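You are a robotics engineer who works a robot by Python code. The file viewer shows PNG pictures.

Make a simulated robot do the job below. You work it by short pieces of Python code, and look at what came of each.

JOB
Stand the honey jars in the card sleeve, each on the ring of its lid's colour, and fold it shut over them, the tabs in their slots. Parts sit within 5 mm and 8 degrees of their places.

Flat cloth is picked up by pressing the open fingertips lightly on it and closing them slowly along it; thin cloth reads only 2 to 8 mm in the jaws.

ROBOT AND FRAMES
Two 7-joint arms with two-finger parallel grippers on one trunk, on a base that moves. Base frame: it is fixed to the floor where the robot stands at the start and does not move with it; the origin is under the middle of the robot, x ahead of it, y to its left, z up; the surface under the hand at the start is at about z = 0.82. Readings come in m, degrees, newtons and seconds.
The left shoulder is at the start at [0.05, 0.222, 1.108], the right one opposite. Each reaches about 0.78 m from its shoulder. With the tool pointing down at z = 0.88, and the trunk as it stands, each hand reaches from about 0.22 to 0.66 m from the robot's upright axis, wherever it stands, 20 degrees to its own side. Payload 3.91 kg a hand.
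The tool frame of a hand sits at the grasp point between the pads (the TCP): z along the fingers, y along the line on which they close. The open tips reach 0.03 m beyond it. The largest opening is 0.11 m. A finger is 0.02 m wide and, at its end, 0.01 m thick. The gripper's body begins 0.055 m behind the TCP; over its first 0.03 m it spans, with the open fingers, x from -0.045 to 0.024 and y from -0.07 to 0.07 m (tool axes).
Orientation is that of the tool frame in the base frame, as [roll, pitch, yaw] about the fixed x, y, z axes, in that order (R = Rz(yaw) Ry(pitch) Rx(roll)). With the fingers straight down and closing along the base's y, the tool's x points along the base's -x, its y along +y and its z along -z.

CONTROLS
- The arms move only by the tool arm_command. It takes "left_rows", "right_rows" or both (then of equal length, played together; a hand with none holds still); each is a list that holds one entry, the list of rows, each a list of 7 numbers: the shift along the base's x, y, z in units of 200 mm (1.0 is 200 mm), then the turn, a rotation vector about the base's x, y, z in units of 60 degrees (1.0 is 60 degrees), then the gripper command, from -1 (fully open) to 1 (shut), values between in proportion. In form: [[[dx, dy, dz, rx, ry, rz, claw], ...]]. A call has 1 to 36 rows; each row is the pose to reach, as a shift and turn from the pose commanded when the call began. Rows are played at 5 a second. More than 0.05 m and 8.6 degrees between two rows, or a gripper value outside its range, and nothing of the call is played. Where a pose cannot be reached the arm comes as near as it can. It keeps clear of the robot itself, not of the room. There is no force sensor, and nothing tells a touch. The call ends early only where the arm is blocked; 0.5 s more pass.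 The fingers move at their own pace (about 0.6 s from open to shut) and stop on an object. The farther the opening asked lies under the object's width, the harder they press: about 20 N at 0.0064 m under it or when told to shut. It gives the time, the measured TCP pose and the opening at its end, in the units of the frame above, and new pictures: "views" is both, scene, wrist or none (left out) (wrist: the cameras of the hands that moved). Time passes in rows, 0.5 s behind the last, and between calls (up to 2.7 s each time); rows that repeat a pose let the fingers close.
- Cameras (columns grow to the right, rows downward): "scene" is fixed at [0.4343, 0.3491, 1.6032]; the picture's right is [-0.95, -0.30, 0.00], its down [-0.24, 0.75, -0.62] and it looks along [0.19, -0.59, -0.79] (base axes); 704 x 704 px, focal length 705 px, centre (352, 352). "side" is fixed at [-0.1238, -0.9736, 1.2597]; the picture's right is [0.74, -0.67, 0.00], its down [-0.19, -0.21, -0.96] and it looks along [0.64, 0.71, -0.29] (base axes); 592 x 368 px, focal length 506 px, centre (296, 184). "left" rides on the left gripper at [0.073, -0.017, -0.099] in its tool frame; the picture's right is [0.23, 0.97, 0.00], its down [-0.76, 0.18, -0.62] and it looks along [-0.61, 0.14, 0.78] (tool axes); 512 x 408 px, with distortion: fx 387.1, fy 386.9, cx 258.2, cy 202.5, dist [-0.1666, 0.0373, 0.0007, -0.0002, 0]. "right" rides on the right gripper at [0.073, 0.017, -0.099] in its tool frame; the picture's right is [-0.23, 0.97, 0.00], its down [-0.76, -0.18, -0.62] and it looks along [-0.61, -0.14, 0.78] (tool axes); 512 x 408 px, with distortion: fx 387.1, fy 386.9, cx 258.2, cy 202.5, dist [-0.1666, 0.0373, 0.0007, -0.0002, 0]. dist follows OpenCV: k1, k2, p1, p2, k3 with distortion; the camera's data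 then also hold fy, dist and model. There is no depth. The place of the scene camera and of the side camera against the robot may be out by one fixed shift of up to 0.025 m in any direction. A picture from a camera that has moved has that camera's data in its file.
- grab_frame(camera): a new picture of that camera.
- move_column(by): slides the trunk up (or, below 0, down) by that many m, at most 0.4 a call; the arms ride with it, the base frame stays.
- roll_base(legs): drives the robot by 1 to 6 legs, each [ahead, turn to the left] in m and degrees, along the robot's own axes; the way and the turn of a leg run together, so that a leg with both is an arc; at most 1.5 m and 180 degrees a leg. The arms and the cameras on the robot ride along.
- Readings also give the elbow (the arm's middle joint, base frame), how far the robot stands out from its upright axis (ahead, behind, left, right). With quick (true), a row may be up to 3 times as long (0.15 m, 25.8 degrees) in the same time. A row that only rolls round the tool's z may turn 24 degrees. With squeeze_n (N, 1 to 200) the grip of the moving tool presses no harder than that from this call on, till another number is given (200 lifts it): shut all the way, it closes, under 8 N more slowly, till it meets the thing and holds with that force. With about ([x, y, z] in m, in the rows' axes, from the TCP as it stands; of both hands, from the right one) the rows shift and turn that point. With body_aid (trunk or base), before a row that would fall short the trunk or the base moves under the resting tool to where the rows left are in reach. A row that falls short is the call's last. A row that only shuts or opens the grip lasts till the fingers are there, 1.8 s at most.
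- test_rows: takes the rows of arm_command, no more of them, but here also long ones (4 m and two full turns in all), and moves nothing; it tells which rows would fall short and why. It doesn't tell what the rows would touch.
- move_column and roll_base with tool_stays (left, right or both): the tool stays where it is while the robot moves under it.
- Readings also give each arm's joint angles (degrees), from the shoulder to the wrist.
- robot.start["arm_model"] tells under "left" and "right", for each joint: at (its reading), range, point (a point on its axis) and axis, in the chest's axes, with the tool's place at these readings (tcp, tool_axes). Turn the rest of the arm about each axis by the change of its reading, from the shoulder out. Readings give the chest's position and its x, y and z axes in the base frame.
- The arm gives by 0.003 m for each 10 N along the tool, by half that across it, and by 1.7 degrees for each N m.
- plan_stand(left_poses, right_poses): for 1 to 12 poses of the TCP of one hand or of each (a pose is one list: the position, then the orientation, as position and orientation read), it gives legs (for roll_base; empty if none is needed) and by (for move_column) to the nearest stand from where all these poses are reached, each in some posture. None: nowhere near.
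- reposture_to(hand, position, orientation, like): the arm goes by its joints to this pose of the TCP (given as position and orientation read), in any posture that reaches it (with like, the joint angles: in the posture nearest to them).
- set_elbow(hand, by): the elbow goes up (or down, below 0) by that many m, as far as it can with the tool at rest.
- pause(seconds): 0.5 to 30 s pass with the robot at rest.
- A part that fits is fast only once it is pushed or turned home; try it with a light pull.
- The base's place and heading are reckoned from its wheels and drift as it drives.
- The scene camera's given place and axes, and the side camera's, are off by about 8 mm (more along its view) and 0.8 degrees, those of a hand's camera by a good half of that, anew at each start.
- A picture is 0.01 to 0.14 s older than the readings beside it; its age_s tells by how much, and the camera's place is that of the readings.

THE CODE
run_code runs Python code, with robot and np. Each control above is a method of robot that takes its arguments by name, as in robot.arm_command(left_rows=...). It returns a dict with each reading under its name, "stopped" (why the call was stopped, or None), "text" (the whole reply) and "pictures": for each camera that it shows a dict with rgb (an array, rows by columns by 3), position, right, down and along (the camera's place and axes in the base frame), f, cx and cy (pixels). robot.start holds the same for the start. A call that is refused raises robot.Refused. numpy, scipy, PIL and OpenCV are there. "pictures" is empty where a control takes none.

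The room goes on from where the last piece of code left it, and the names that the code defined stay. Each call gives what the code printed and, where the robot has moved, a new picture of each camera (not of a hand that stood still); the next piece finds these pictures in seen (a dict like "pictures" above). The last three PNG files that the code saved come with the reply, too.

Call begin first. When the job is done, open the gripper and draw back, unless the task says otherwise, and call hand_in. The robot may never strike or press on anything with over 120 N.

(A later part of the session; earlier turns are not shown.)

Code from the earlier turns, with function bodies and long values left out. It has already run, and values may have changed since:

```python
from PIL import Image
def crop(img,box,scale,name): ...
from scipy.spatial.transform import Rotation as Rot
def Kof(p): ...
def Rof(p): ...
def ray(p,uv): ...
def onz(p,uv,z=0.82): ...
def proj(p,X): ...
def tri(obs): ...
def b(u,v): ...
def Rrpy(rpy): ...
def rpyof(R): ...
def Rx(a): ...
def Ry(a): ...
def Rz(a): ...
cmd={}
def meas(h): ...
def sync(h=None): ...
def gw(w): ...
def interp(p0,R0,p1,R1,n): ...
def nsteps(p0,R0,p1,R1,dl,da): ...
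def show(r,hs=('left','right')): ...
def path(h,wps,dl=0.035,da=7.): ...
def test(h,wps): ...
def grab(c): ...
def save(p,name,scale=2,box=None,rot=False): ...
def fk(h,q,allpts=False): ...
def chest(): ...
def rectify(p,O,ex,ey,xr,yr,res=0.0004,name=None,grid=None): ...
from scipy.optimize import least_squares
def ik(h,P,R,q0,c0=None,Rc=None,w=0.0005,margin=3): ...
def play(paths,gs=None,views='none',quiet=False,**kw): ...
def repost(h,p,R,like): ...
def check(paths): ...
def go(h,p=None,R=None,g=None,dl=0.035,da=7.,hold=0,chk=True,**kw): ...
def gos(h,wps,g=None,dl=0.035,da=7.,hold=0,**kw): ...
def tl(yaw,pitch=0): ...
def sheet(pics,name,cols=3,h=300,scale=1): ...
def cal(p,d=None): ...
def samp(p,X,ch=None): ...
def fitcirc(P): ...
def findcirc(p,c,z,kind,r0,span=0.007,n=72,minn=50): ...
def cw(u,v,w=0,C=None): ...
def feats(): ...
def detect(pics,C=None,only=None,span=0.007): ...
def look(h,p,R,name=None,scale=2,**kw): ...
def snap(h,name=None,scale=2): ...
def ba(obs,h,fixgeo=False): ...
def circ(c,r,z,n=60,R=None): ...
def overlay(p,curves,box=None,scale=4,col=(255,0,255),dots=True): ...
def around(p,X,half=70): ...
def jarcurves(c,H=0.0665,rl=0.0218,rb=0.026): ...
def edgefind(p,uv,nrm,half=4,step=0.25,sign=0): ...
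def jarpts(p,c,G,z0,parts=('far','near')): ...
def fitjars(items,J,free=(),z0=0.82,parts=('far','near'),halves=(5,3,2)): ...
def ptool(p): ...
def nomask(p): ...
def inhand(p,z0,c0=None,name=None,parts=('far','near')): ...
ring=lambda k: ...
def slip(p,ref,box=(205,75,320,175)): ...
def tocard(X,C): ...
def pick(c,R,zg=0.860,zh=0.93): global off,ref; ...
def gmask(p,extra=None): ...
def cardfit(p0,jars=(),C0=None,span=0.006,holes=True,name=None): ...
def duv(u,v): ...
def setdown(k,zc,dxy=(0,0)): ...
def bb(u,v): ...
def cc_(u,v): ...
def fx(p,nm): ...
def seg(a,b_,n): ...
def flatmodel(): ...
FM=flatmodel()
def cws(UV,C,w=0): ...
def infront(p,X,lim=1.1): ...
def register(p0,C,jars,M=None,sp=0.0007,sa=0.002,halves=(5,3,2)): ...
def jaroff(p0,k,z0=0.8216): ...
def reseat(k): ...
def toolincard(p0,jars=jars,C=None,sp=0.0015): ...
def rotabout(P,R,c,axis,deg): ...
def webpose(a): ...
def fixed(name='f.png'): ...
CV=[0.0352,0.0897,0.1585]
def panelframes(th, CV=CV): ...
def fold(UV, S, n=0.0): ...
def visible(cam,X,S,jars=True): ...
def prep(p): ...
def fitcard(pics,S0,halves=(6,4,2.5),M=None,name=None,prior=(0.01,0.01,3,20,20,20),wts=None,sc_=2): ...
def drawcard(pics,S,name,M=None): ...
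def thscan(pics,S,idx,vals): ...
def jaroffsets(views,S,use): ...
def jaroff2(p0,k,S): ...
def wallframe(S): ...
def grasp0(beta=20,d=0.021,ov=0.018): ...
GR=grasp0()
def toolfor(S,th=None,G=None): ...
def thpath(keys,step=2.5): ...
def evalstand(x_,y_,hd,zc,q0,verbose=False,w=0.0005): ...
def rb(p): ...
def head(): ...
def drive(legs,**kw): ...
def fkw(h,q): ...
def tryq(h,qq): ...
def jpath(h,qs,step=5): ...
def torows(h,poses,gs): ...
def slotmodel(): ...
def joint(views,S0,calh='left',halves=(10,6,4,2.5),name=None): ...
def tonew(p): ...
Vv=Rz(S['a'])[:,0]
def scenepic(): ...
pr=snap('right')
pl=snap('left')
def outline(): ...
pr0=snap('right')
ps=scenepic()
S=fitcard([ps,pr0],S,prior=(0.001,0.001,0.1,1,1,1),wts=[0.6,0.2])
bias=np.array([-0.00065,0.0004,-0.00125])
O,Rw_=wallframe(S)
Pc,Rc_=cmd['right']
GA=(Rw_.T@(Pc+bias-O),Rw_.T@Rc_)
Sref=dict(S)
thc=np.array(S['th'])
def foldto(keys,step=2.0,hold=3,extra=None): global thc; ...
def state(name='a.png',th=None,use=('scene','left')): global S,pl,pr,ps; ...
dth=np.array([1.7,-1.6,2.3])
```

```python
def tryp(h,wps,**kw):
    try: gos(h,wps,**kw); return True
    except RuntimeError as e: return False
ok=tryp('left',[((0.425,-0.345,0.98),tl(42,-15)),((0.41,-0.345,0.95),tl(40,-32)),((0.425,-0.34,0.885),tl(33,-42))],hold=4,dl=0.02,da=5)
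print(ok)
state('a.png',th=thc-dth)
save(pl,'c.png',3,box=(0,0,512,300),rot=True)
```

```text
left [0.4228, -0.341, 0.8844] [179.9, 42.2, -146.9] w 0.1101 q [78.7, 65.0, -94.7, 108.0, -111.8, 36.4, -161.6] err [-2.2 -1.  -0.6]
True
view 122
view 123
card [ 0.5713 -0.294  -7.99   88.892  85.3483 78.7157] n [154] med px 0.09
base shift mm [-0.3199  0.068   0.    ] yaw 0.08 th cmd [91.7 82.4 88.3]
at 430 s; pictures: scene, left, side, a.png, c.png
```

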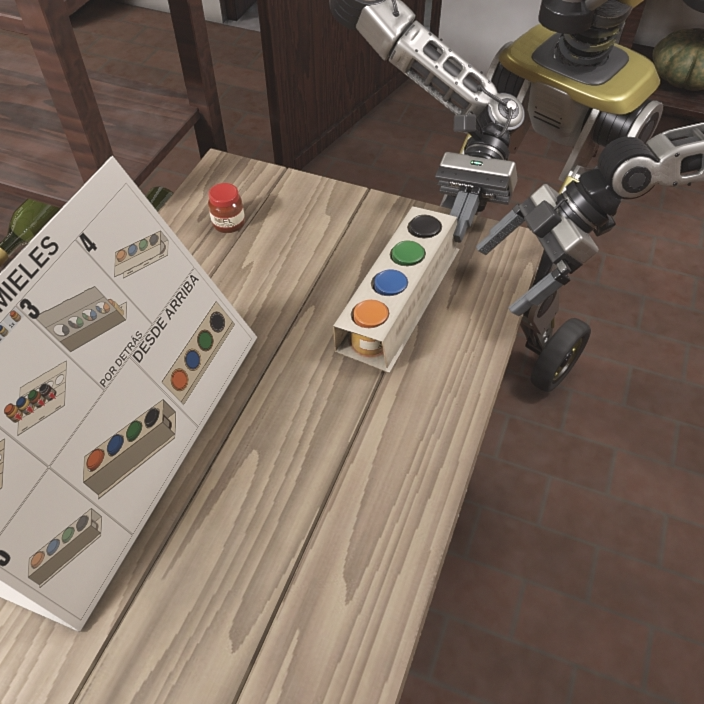

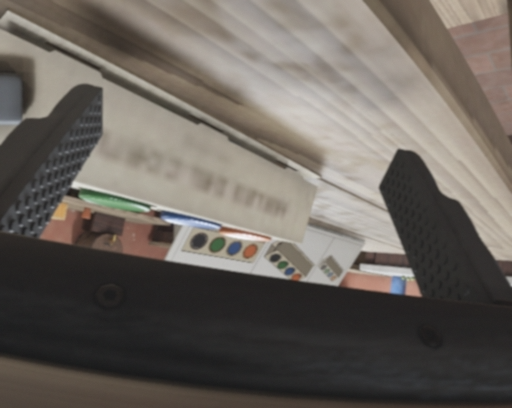

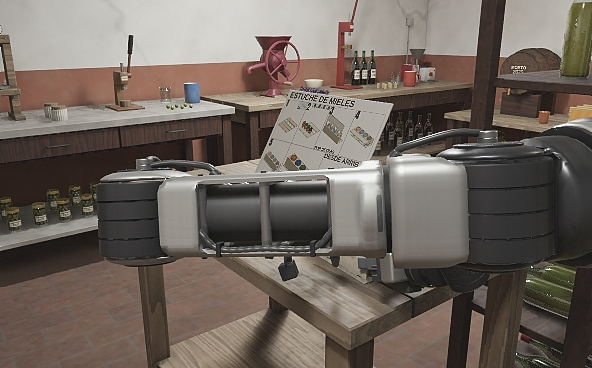

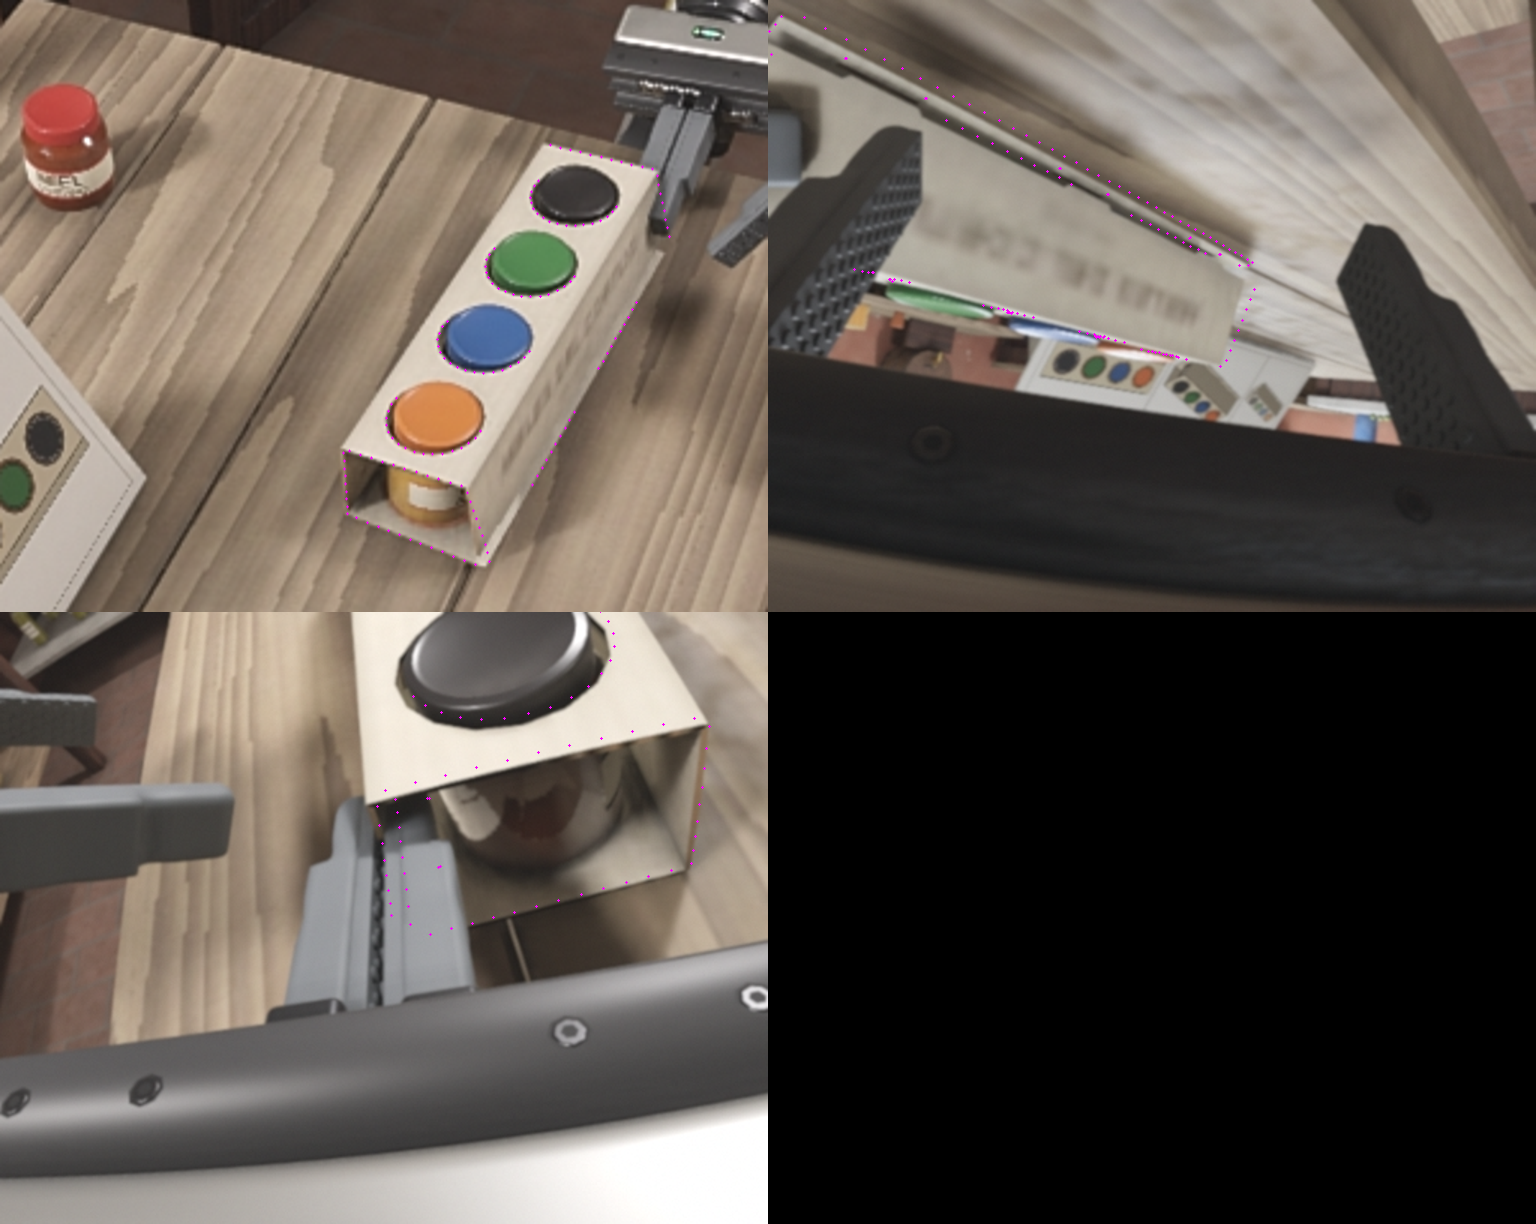

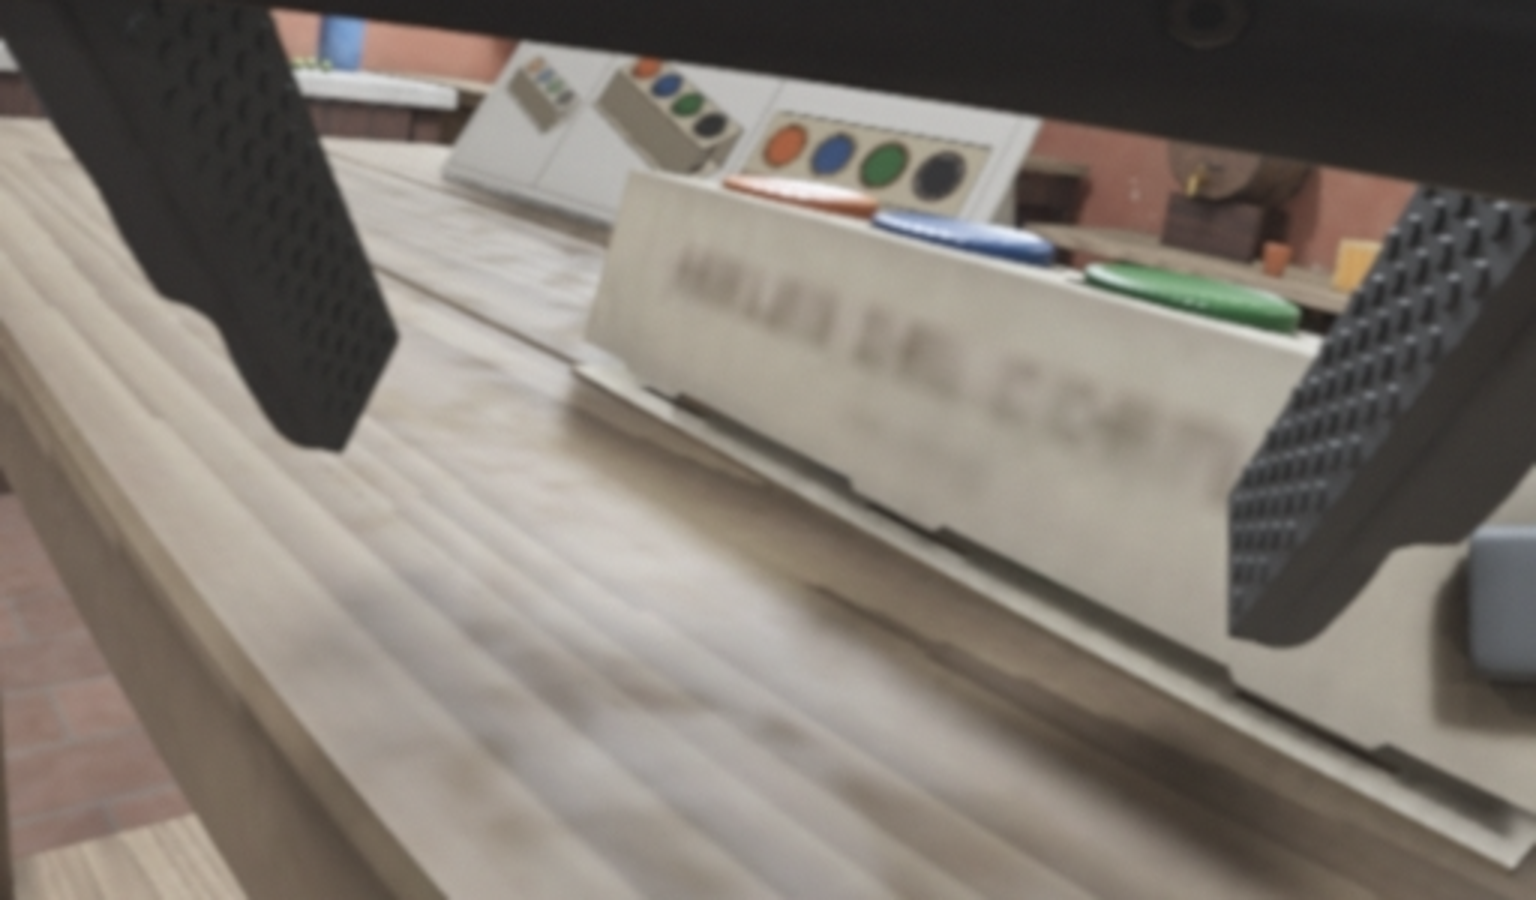

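```python
def fullmodel():
    M=[FM,slotmodel()]
    for u in (-0.0927,0,0.0927): M.append(seg((u-0.010,0.214),(u+0.010,0.214),6))
    M+=[seg((-0.128,0.212),(-0.109,0.212),5),seg((0.109,0.212),(0.128,0.212),5),seg((-0.125,CV[2]),(0.125,CV[2]),30)]
    return np.vstack(M)
FM2=fullmodel()
def fit2(pics,S0,halves=(5,3,2),name=None,M=None,sp=0.002,sa=0.004,prior=(0.001,0.001,0.15,3,3,3)):
    M=FM2 if M is None else M
    pics=[prep(p) for p in pics]; n=len(pics); x0=np.r_[S0['o'][:2],S0['a'],S0['th'],np.zeros(6*n)]; x=x0.copy()
    un=lambda x: dict(o=np.r_[x[:2],S0['o'][2]],a=x[2],th=x[3:6].copy())
    cam=lambda i,x: cal(pics[i],x[6+6*i:12+6*i])
    pri=np.r_[prior,np.concatenate([[sp]*3+[sa]*3 if p['hand'] in('left','right') else [1e-4]*6 for p in pics])]
    for half in halves:
        S=un(x);E=[];X=fold(M[:,:2],S);X2=fold(M[:,:2]+M[:,2:]*1e-4,S)
        for i in range(n):
            p=cam(i,x);k=infront(p,X)&visible(p['position'],X,S)
            uv=proj(p,X[k]);t=proj(p,X2[k])-uv;t/=np.linalg.norm(t,axis=1)[:,None];nn=np.c_[t[:,1],-t[:,0]]
            e,ok=edgefind(p,uv,nn,half if p['hand'] in('left','right') else 1.8);E.append((np.where(k)[0][ok],e[ok],nn[ok]))
        def f(x):
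            X=fold(M[:,:2],un(x)); r=np.concatenate([((proj(cam(i,x),X[e[0]])-e[1])*e[2]).sum(1)/0.7 for i,e in enumerate(E) if len(e[0])])
            return np.r_[np.sign(r)*np.sqrt(np.log1p(r*r)),(x-x0)/pri]
        s_=least_squares(f,x,x_scale=np.r_[.001,.001,.3,1,1,1,[0.001]*(6*n)],max_nfev=30);x=s_.x
    S=un(x); print('card',x[:6],'n',[len(e[0]) for e in E]); 
    t=Rz(S['a']).T@(fold([(0,0.214)],S)[0]-S['o']); print('tab tip v,w mm',(t[[0,2]]*1000).round(2),'(slot -34.2)')
    Q=[cam(i,x) for i in range(n)]
    if name: drawcard(Q,S,name,M)
    return S,Q
# first register the left picture on a few hand-picked points
def handreg(p,pts,sp=0.003,sa=0.006):
    p=prep(p)
    f=lambda x: np.r_[(proj(cal(p,x),[a for a,_ in pts])-np.array([b_ for _,b_ in pts])).ravel()/0.7,x[:3]/sp,x[3:]/sa]
    s_=least_squares(f,np.zeros(6),x_scale=0.001);print(s_.x*1000,s_.fun[:-6]*0.7); return s_.x
r3=lambda u,v:(512-u/3-0.5,300-v/3-0.5)
S1=dict(S,th=np.array([89,85.3,84.]))
dL=handreg(pl,[(fold([(0.13,-0.0457)],S1,0.0005)[0],r3(573,368)),(fold([(-0.13,-0.0457)],S1,0.0005)[0],r3(1516,866)),(fold([(0.13,CV[2])],S1)[0],r3(632,168))])
S2,Q=fit2([ps,cal(prep(pl),dL),pr],S1,name='a.png')
Image.fromarray(overlay(Q[0],[fold(FM2[:,:2],S2)[visible(Q[0]['position'],fold(FM2[:,:2],S2),S2)]],(325,290,425,380),10)).save('b.png')
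```

```text
[ 2.608  -0.6173 -1.1195 -1.2072  1.8155  6.5227] [ 0.8505 -0.3531  0.0937 -0.0598 -0.8955  0.4486]
card [ 0.5716 -0.2943 -8.0829 89.5618 85.3932 84.1989] n [246, 212, 51]
tab tip v,w mm [-43.36   5.54] (slot -34.2)
at 430 s; pictures: a.png, b.png
```

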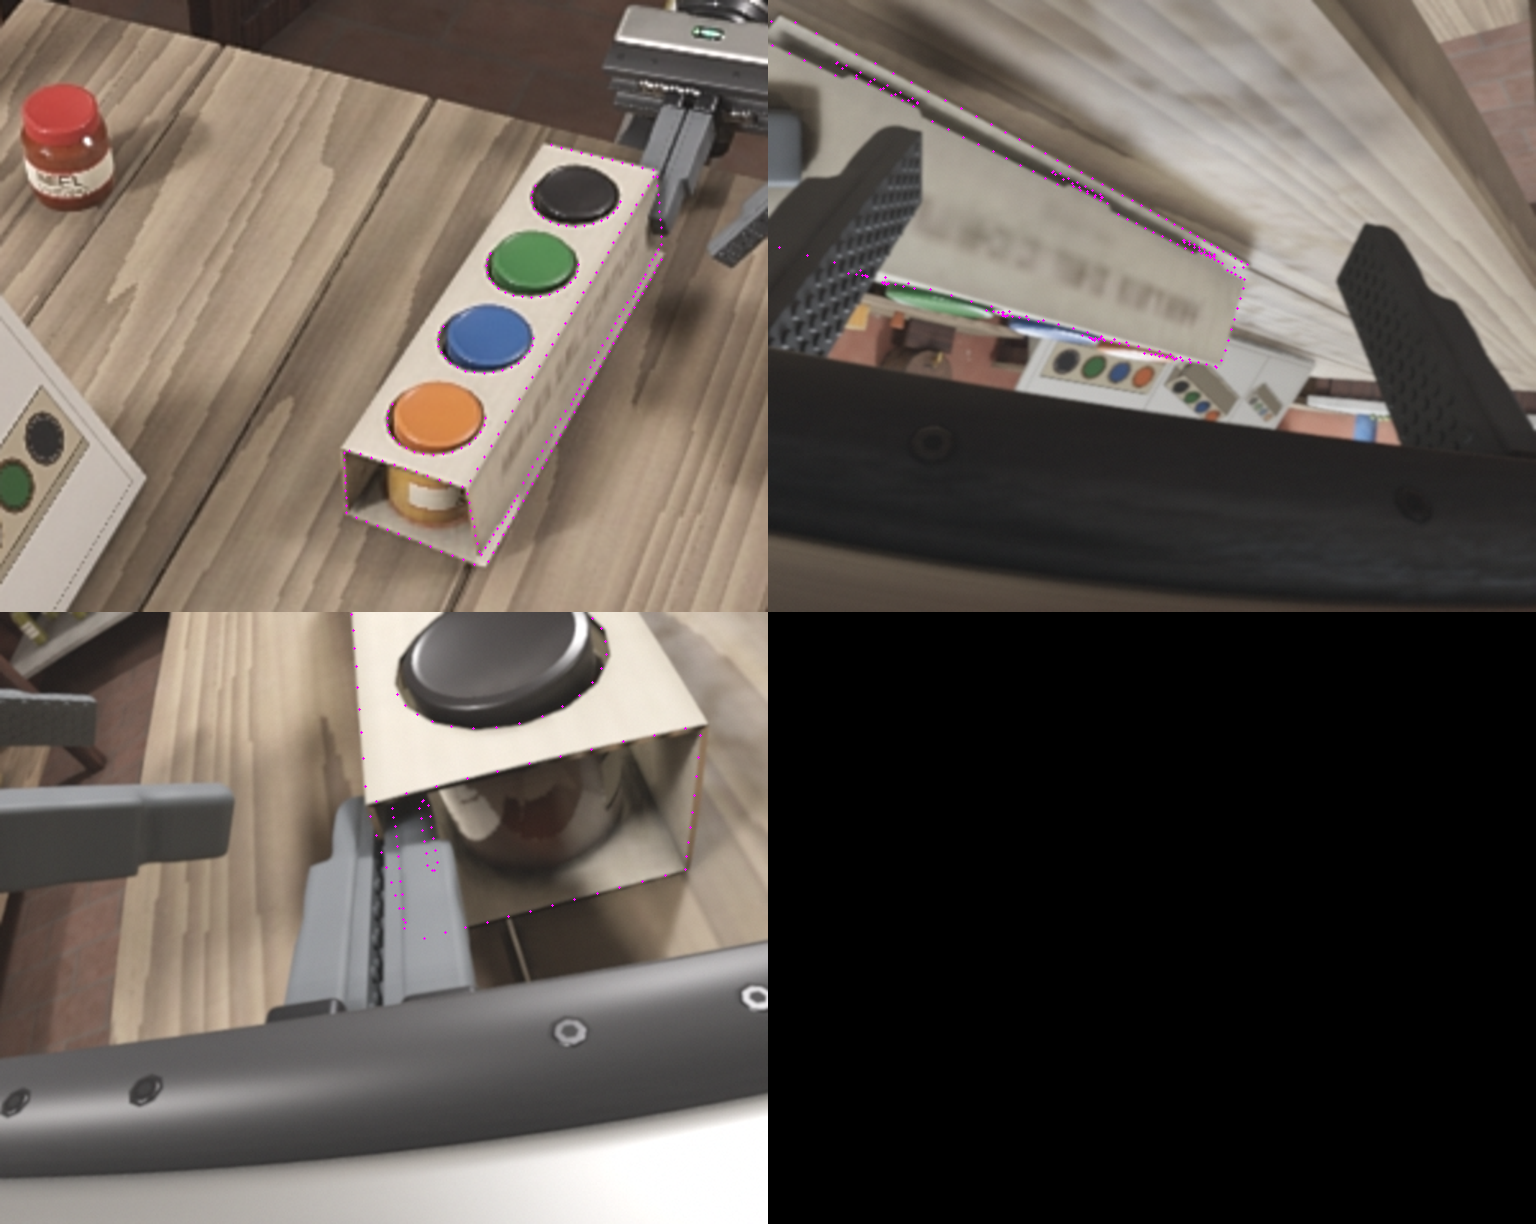

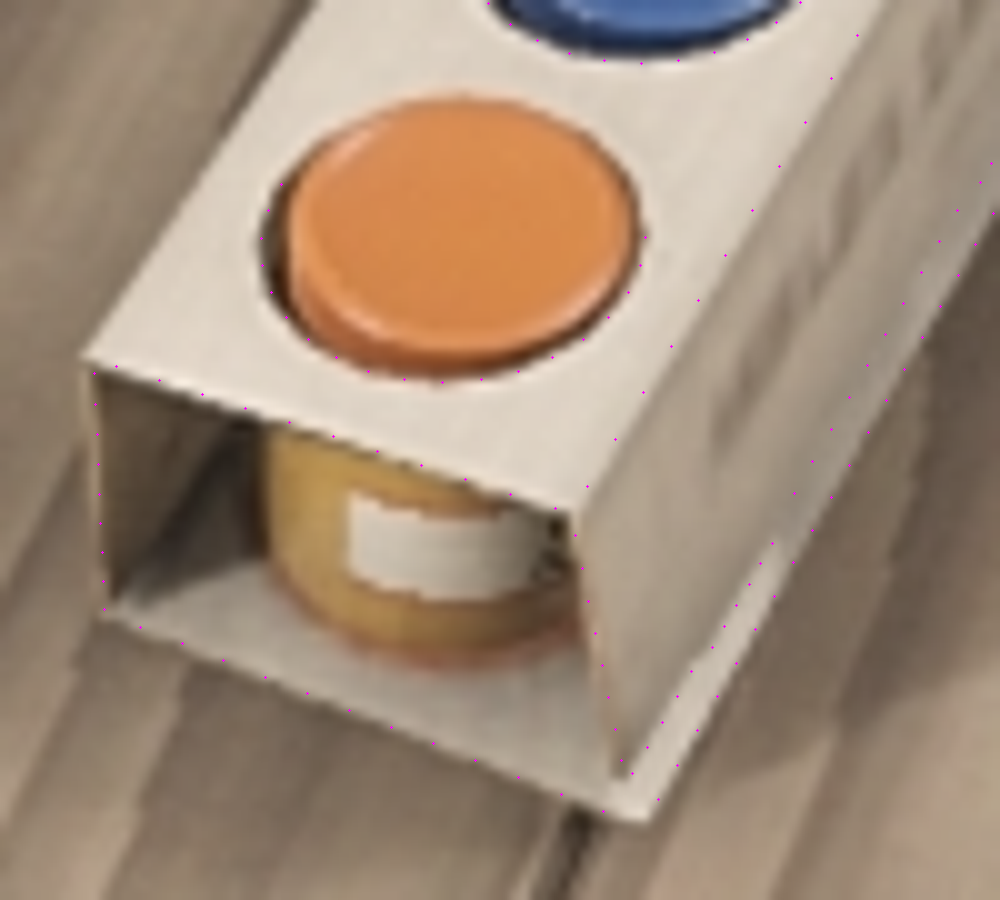

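```python
dth=thc-S2['th']
def measure(th0,name='a.png'):
    global S2,Q,pl,ps,pr
    pl=snap('left');ps=scenepic();pr=snap('right')
    pq=dict(Q[1]); pq['rgb']=pl['rgb']     # the left hand has not moved
    S2,Q=fit2([ps,pq,pr],dict(S2,th=np.array(th0,float)),name=name)
    Image.fromarray(overlay(Q[0],[fold(FM2[:,:2],S2)[visible(Q[0]['position'],fold(FM2[:,:2],S2),S2)]],(325,290,425,380),8)).save('b.png')
    save(pl,'c.png',4.5,box=(0,0,340,220),rot=True)
tgt=np.array([90,87.0,92.3])
foldto([tgt+dth],step=1.0,hold=4)
measure(tgt)
```

```text
right [0.5164, -0.4299, 0.8619] [176.7, -70.0, 85.0] w 0.0006 q [81.5, -4.0, -120.6, 95.1, 4.8, -80.0, -64.2] err [-1.2438 -0.1302 -2.72  ]
view 124
view 125
card [ 0.5715 -0.2944 -8.034  90.1237 86.9293 92.7407] n [283, 226, 67]
tab tip v,w mm [-33.83   2.04] (slot -34.2)
at 433 s; pictures: scene, right, side, a.png, b.png, c.png
```

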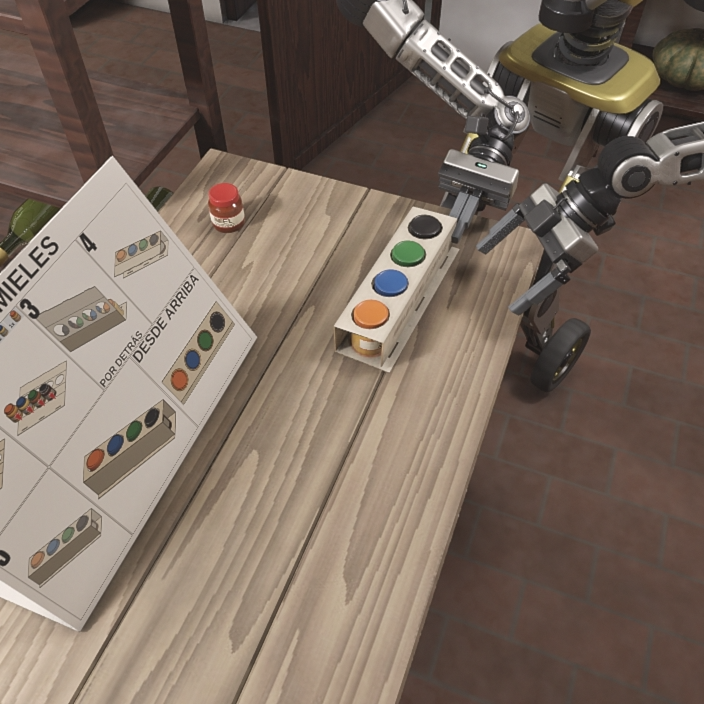

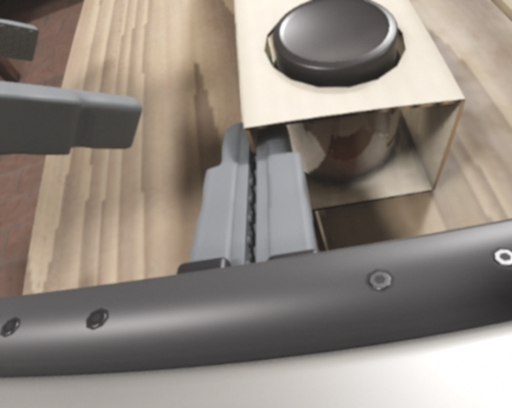

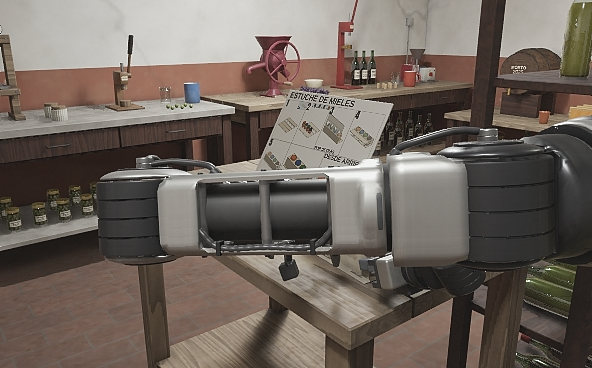

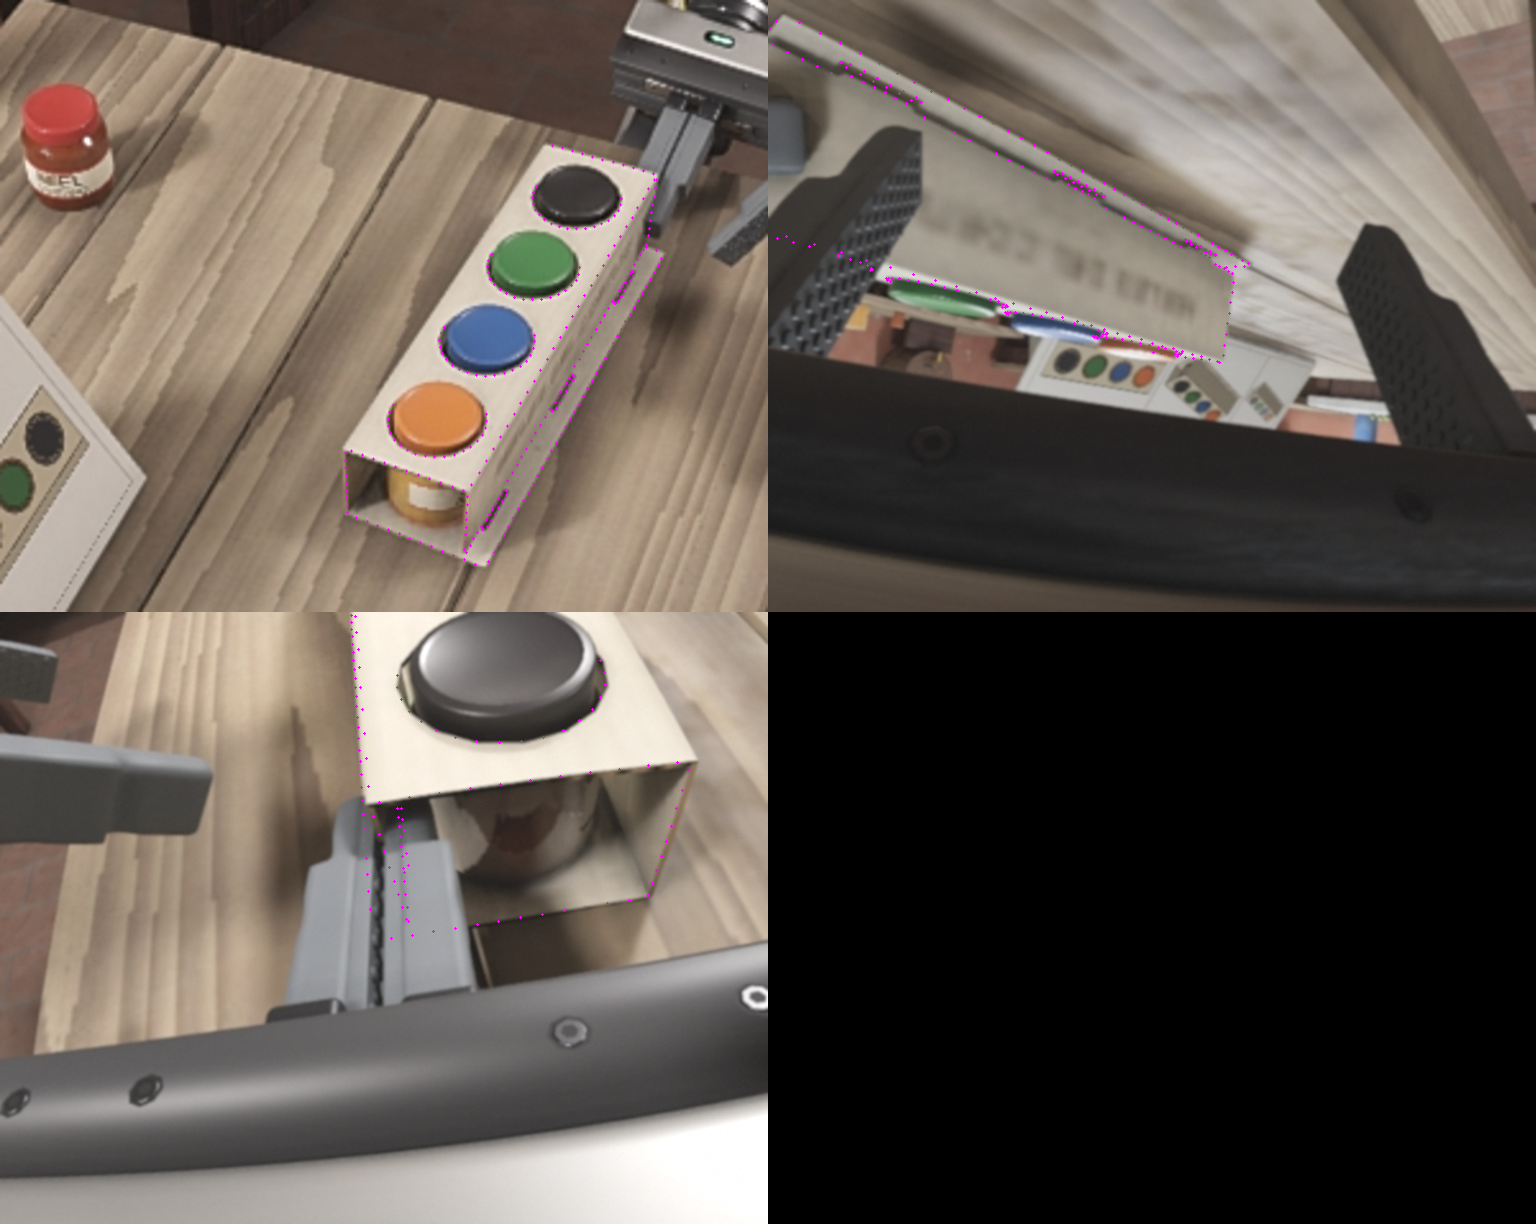

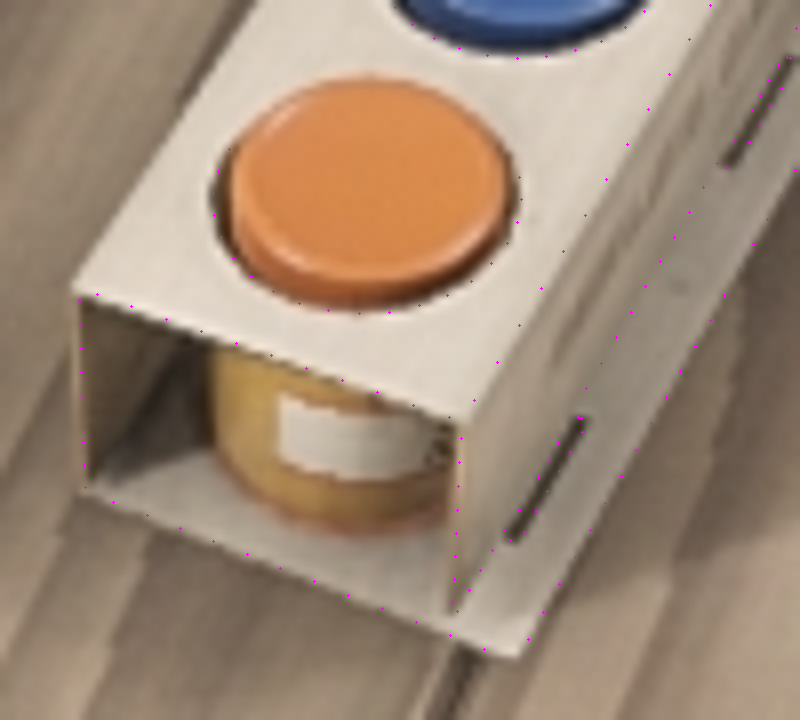

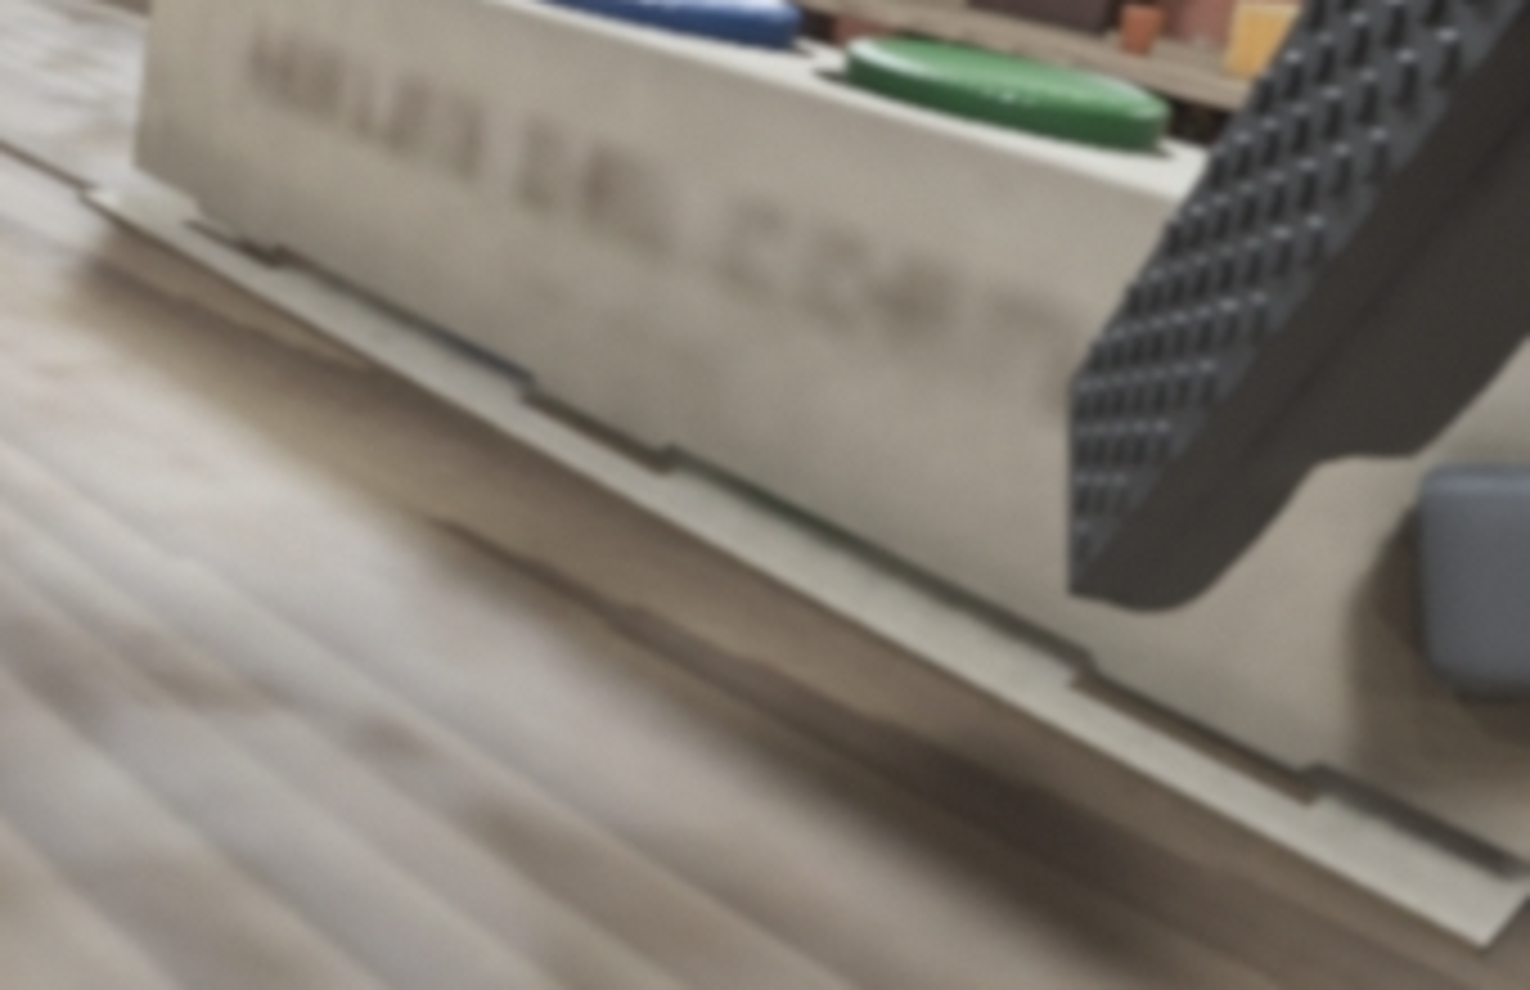

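```python
go('right',cmd['right'][0]+[0,0,-0.0033]-0.0004*Vv,dl=0.0006,hold=4)
measure([90,89.7,90.1])
```

```text
right [0.5168, -0.4304, 0.8588] [176.7, -70.0, 85.0] w 0.0006 q [81.1, -4.2, -120.8, 94.7, 4.6, -79.9, -64.1] err [-0.4478 -0.6866 -2.52  ]
view 126
view 127
card [ 0.5715 -0.2945 -8.0744 90.5139 89.3914 89.3275] n [281, 228, 67]
tab tip v,w mm [-34.83  -1.38] (slot -34.2)
at 435 s; pictures: scene, side, a.png, b.png, c.png
```

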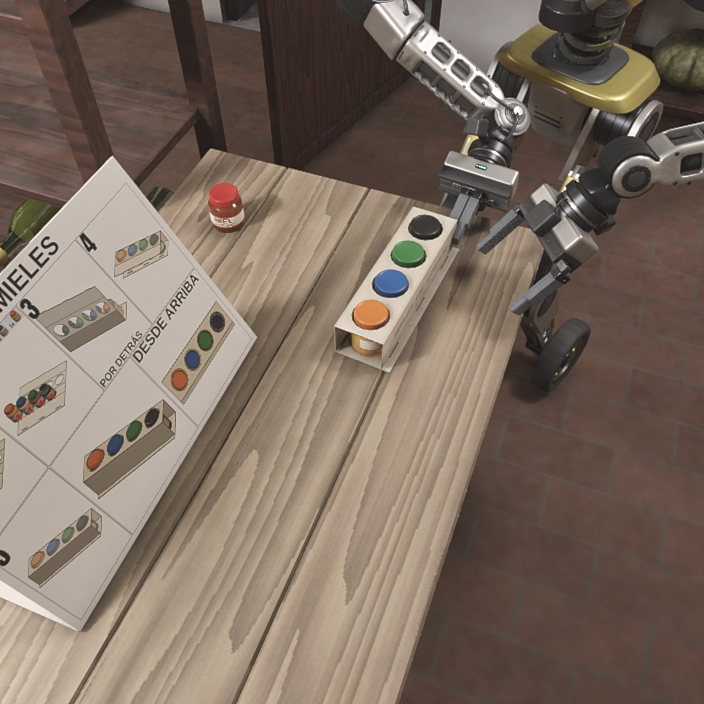

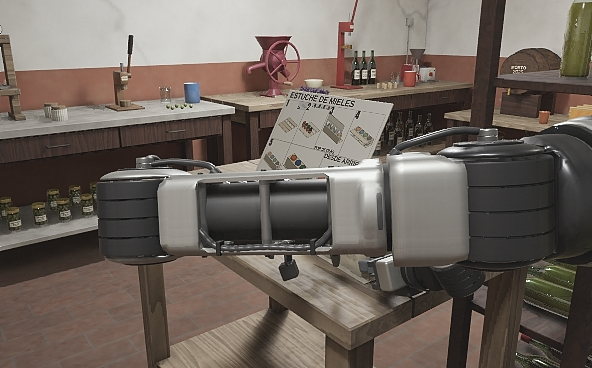

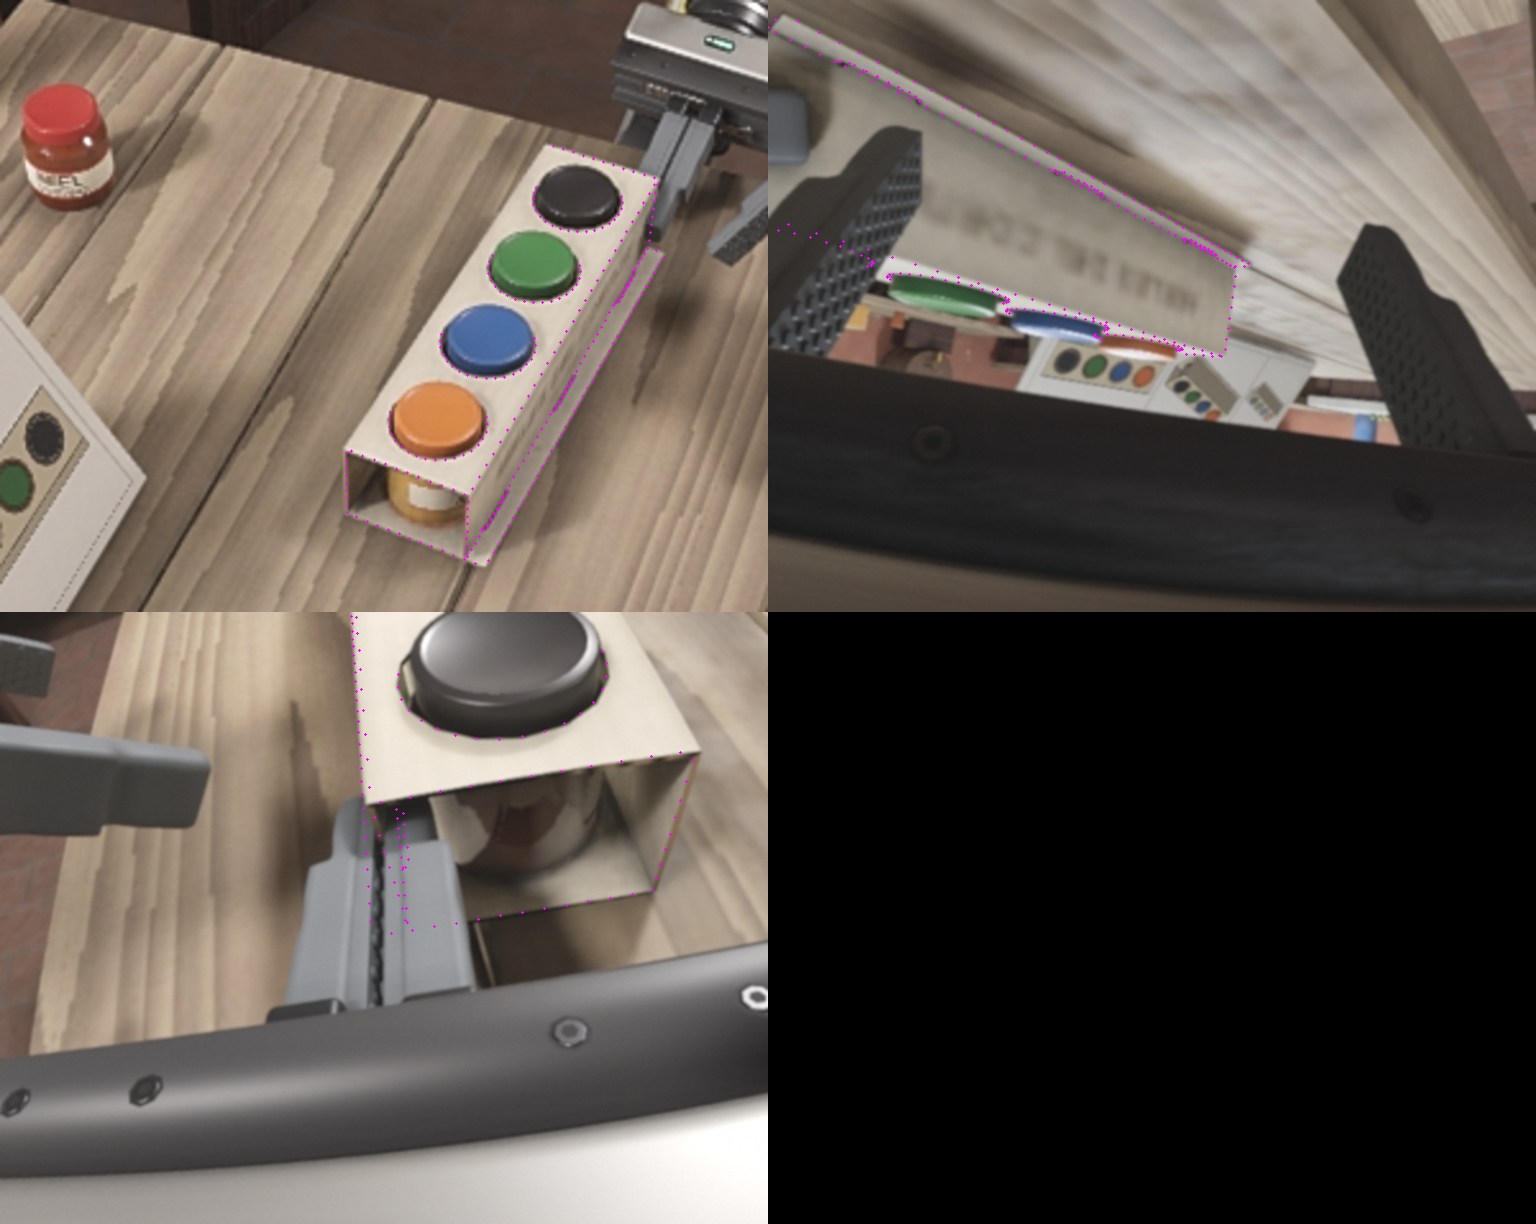

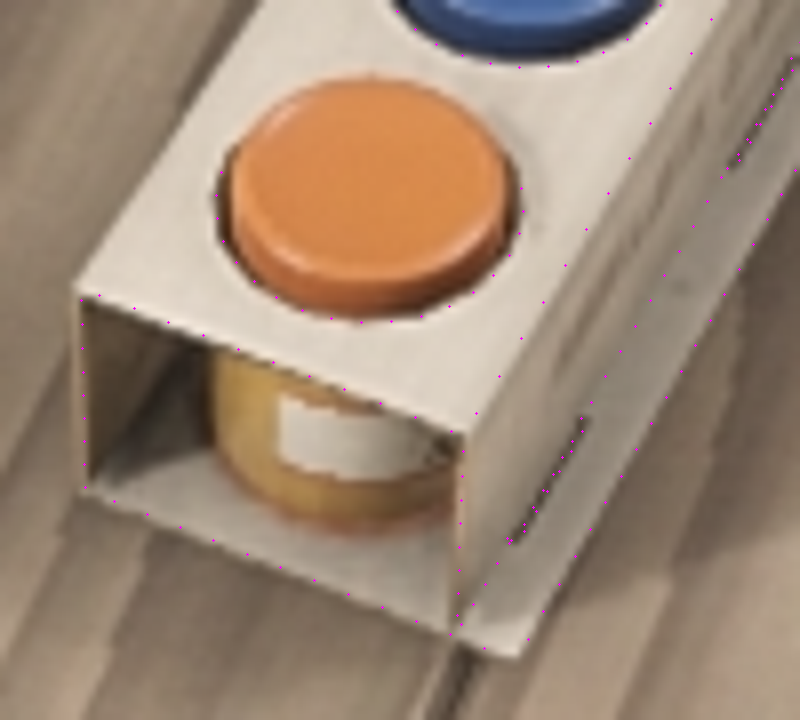

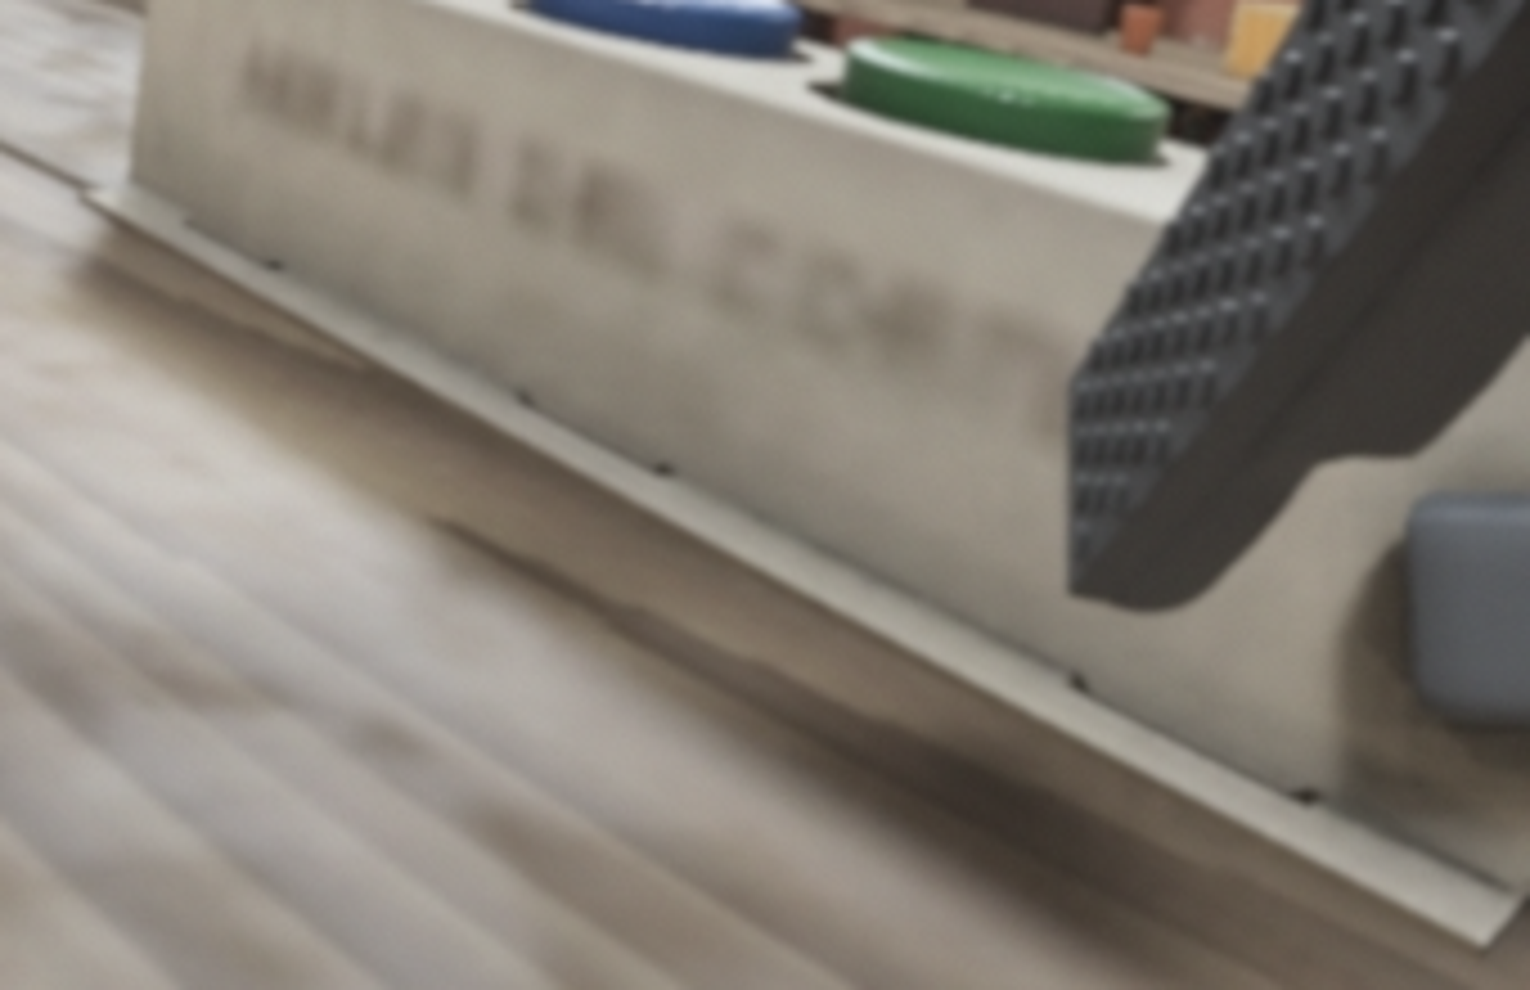

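```python
Phome=cmd['right'][0].copy()
go('right',Phome+[0,0,-0.0015],dl=0.0005,hold=5)
measure(S2['th'])
```

```text
right [0.5159, -0.4293, 0.8582] [176.7, -70.0, 85.1] w 0.0006 q [81.0, -4.2, -120.8, 94.5, 4.5, -79.9, -64.0] err [-1.3478  0.4134 -1.62  ]
view 128
view 129
card [ 0.5715 -0.2942 -8.0344 90.8218 89.192  89.0675] n [271, 223, 68]
tab tip v,w mm [-35.27  -1.52] (slot -34.2)
at 437 s; pictures: scene, side, a.png, b.png, c.png
```

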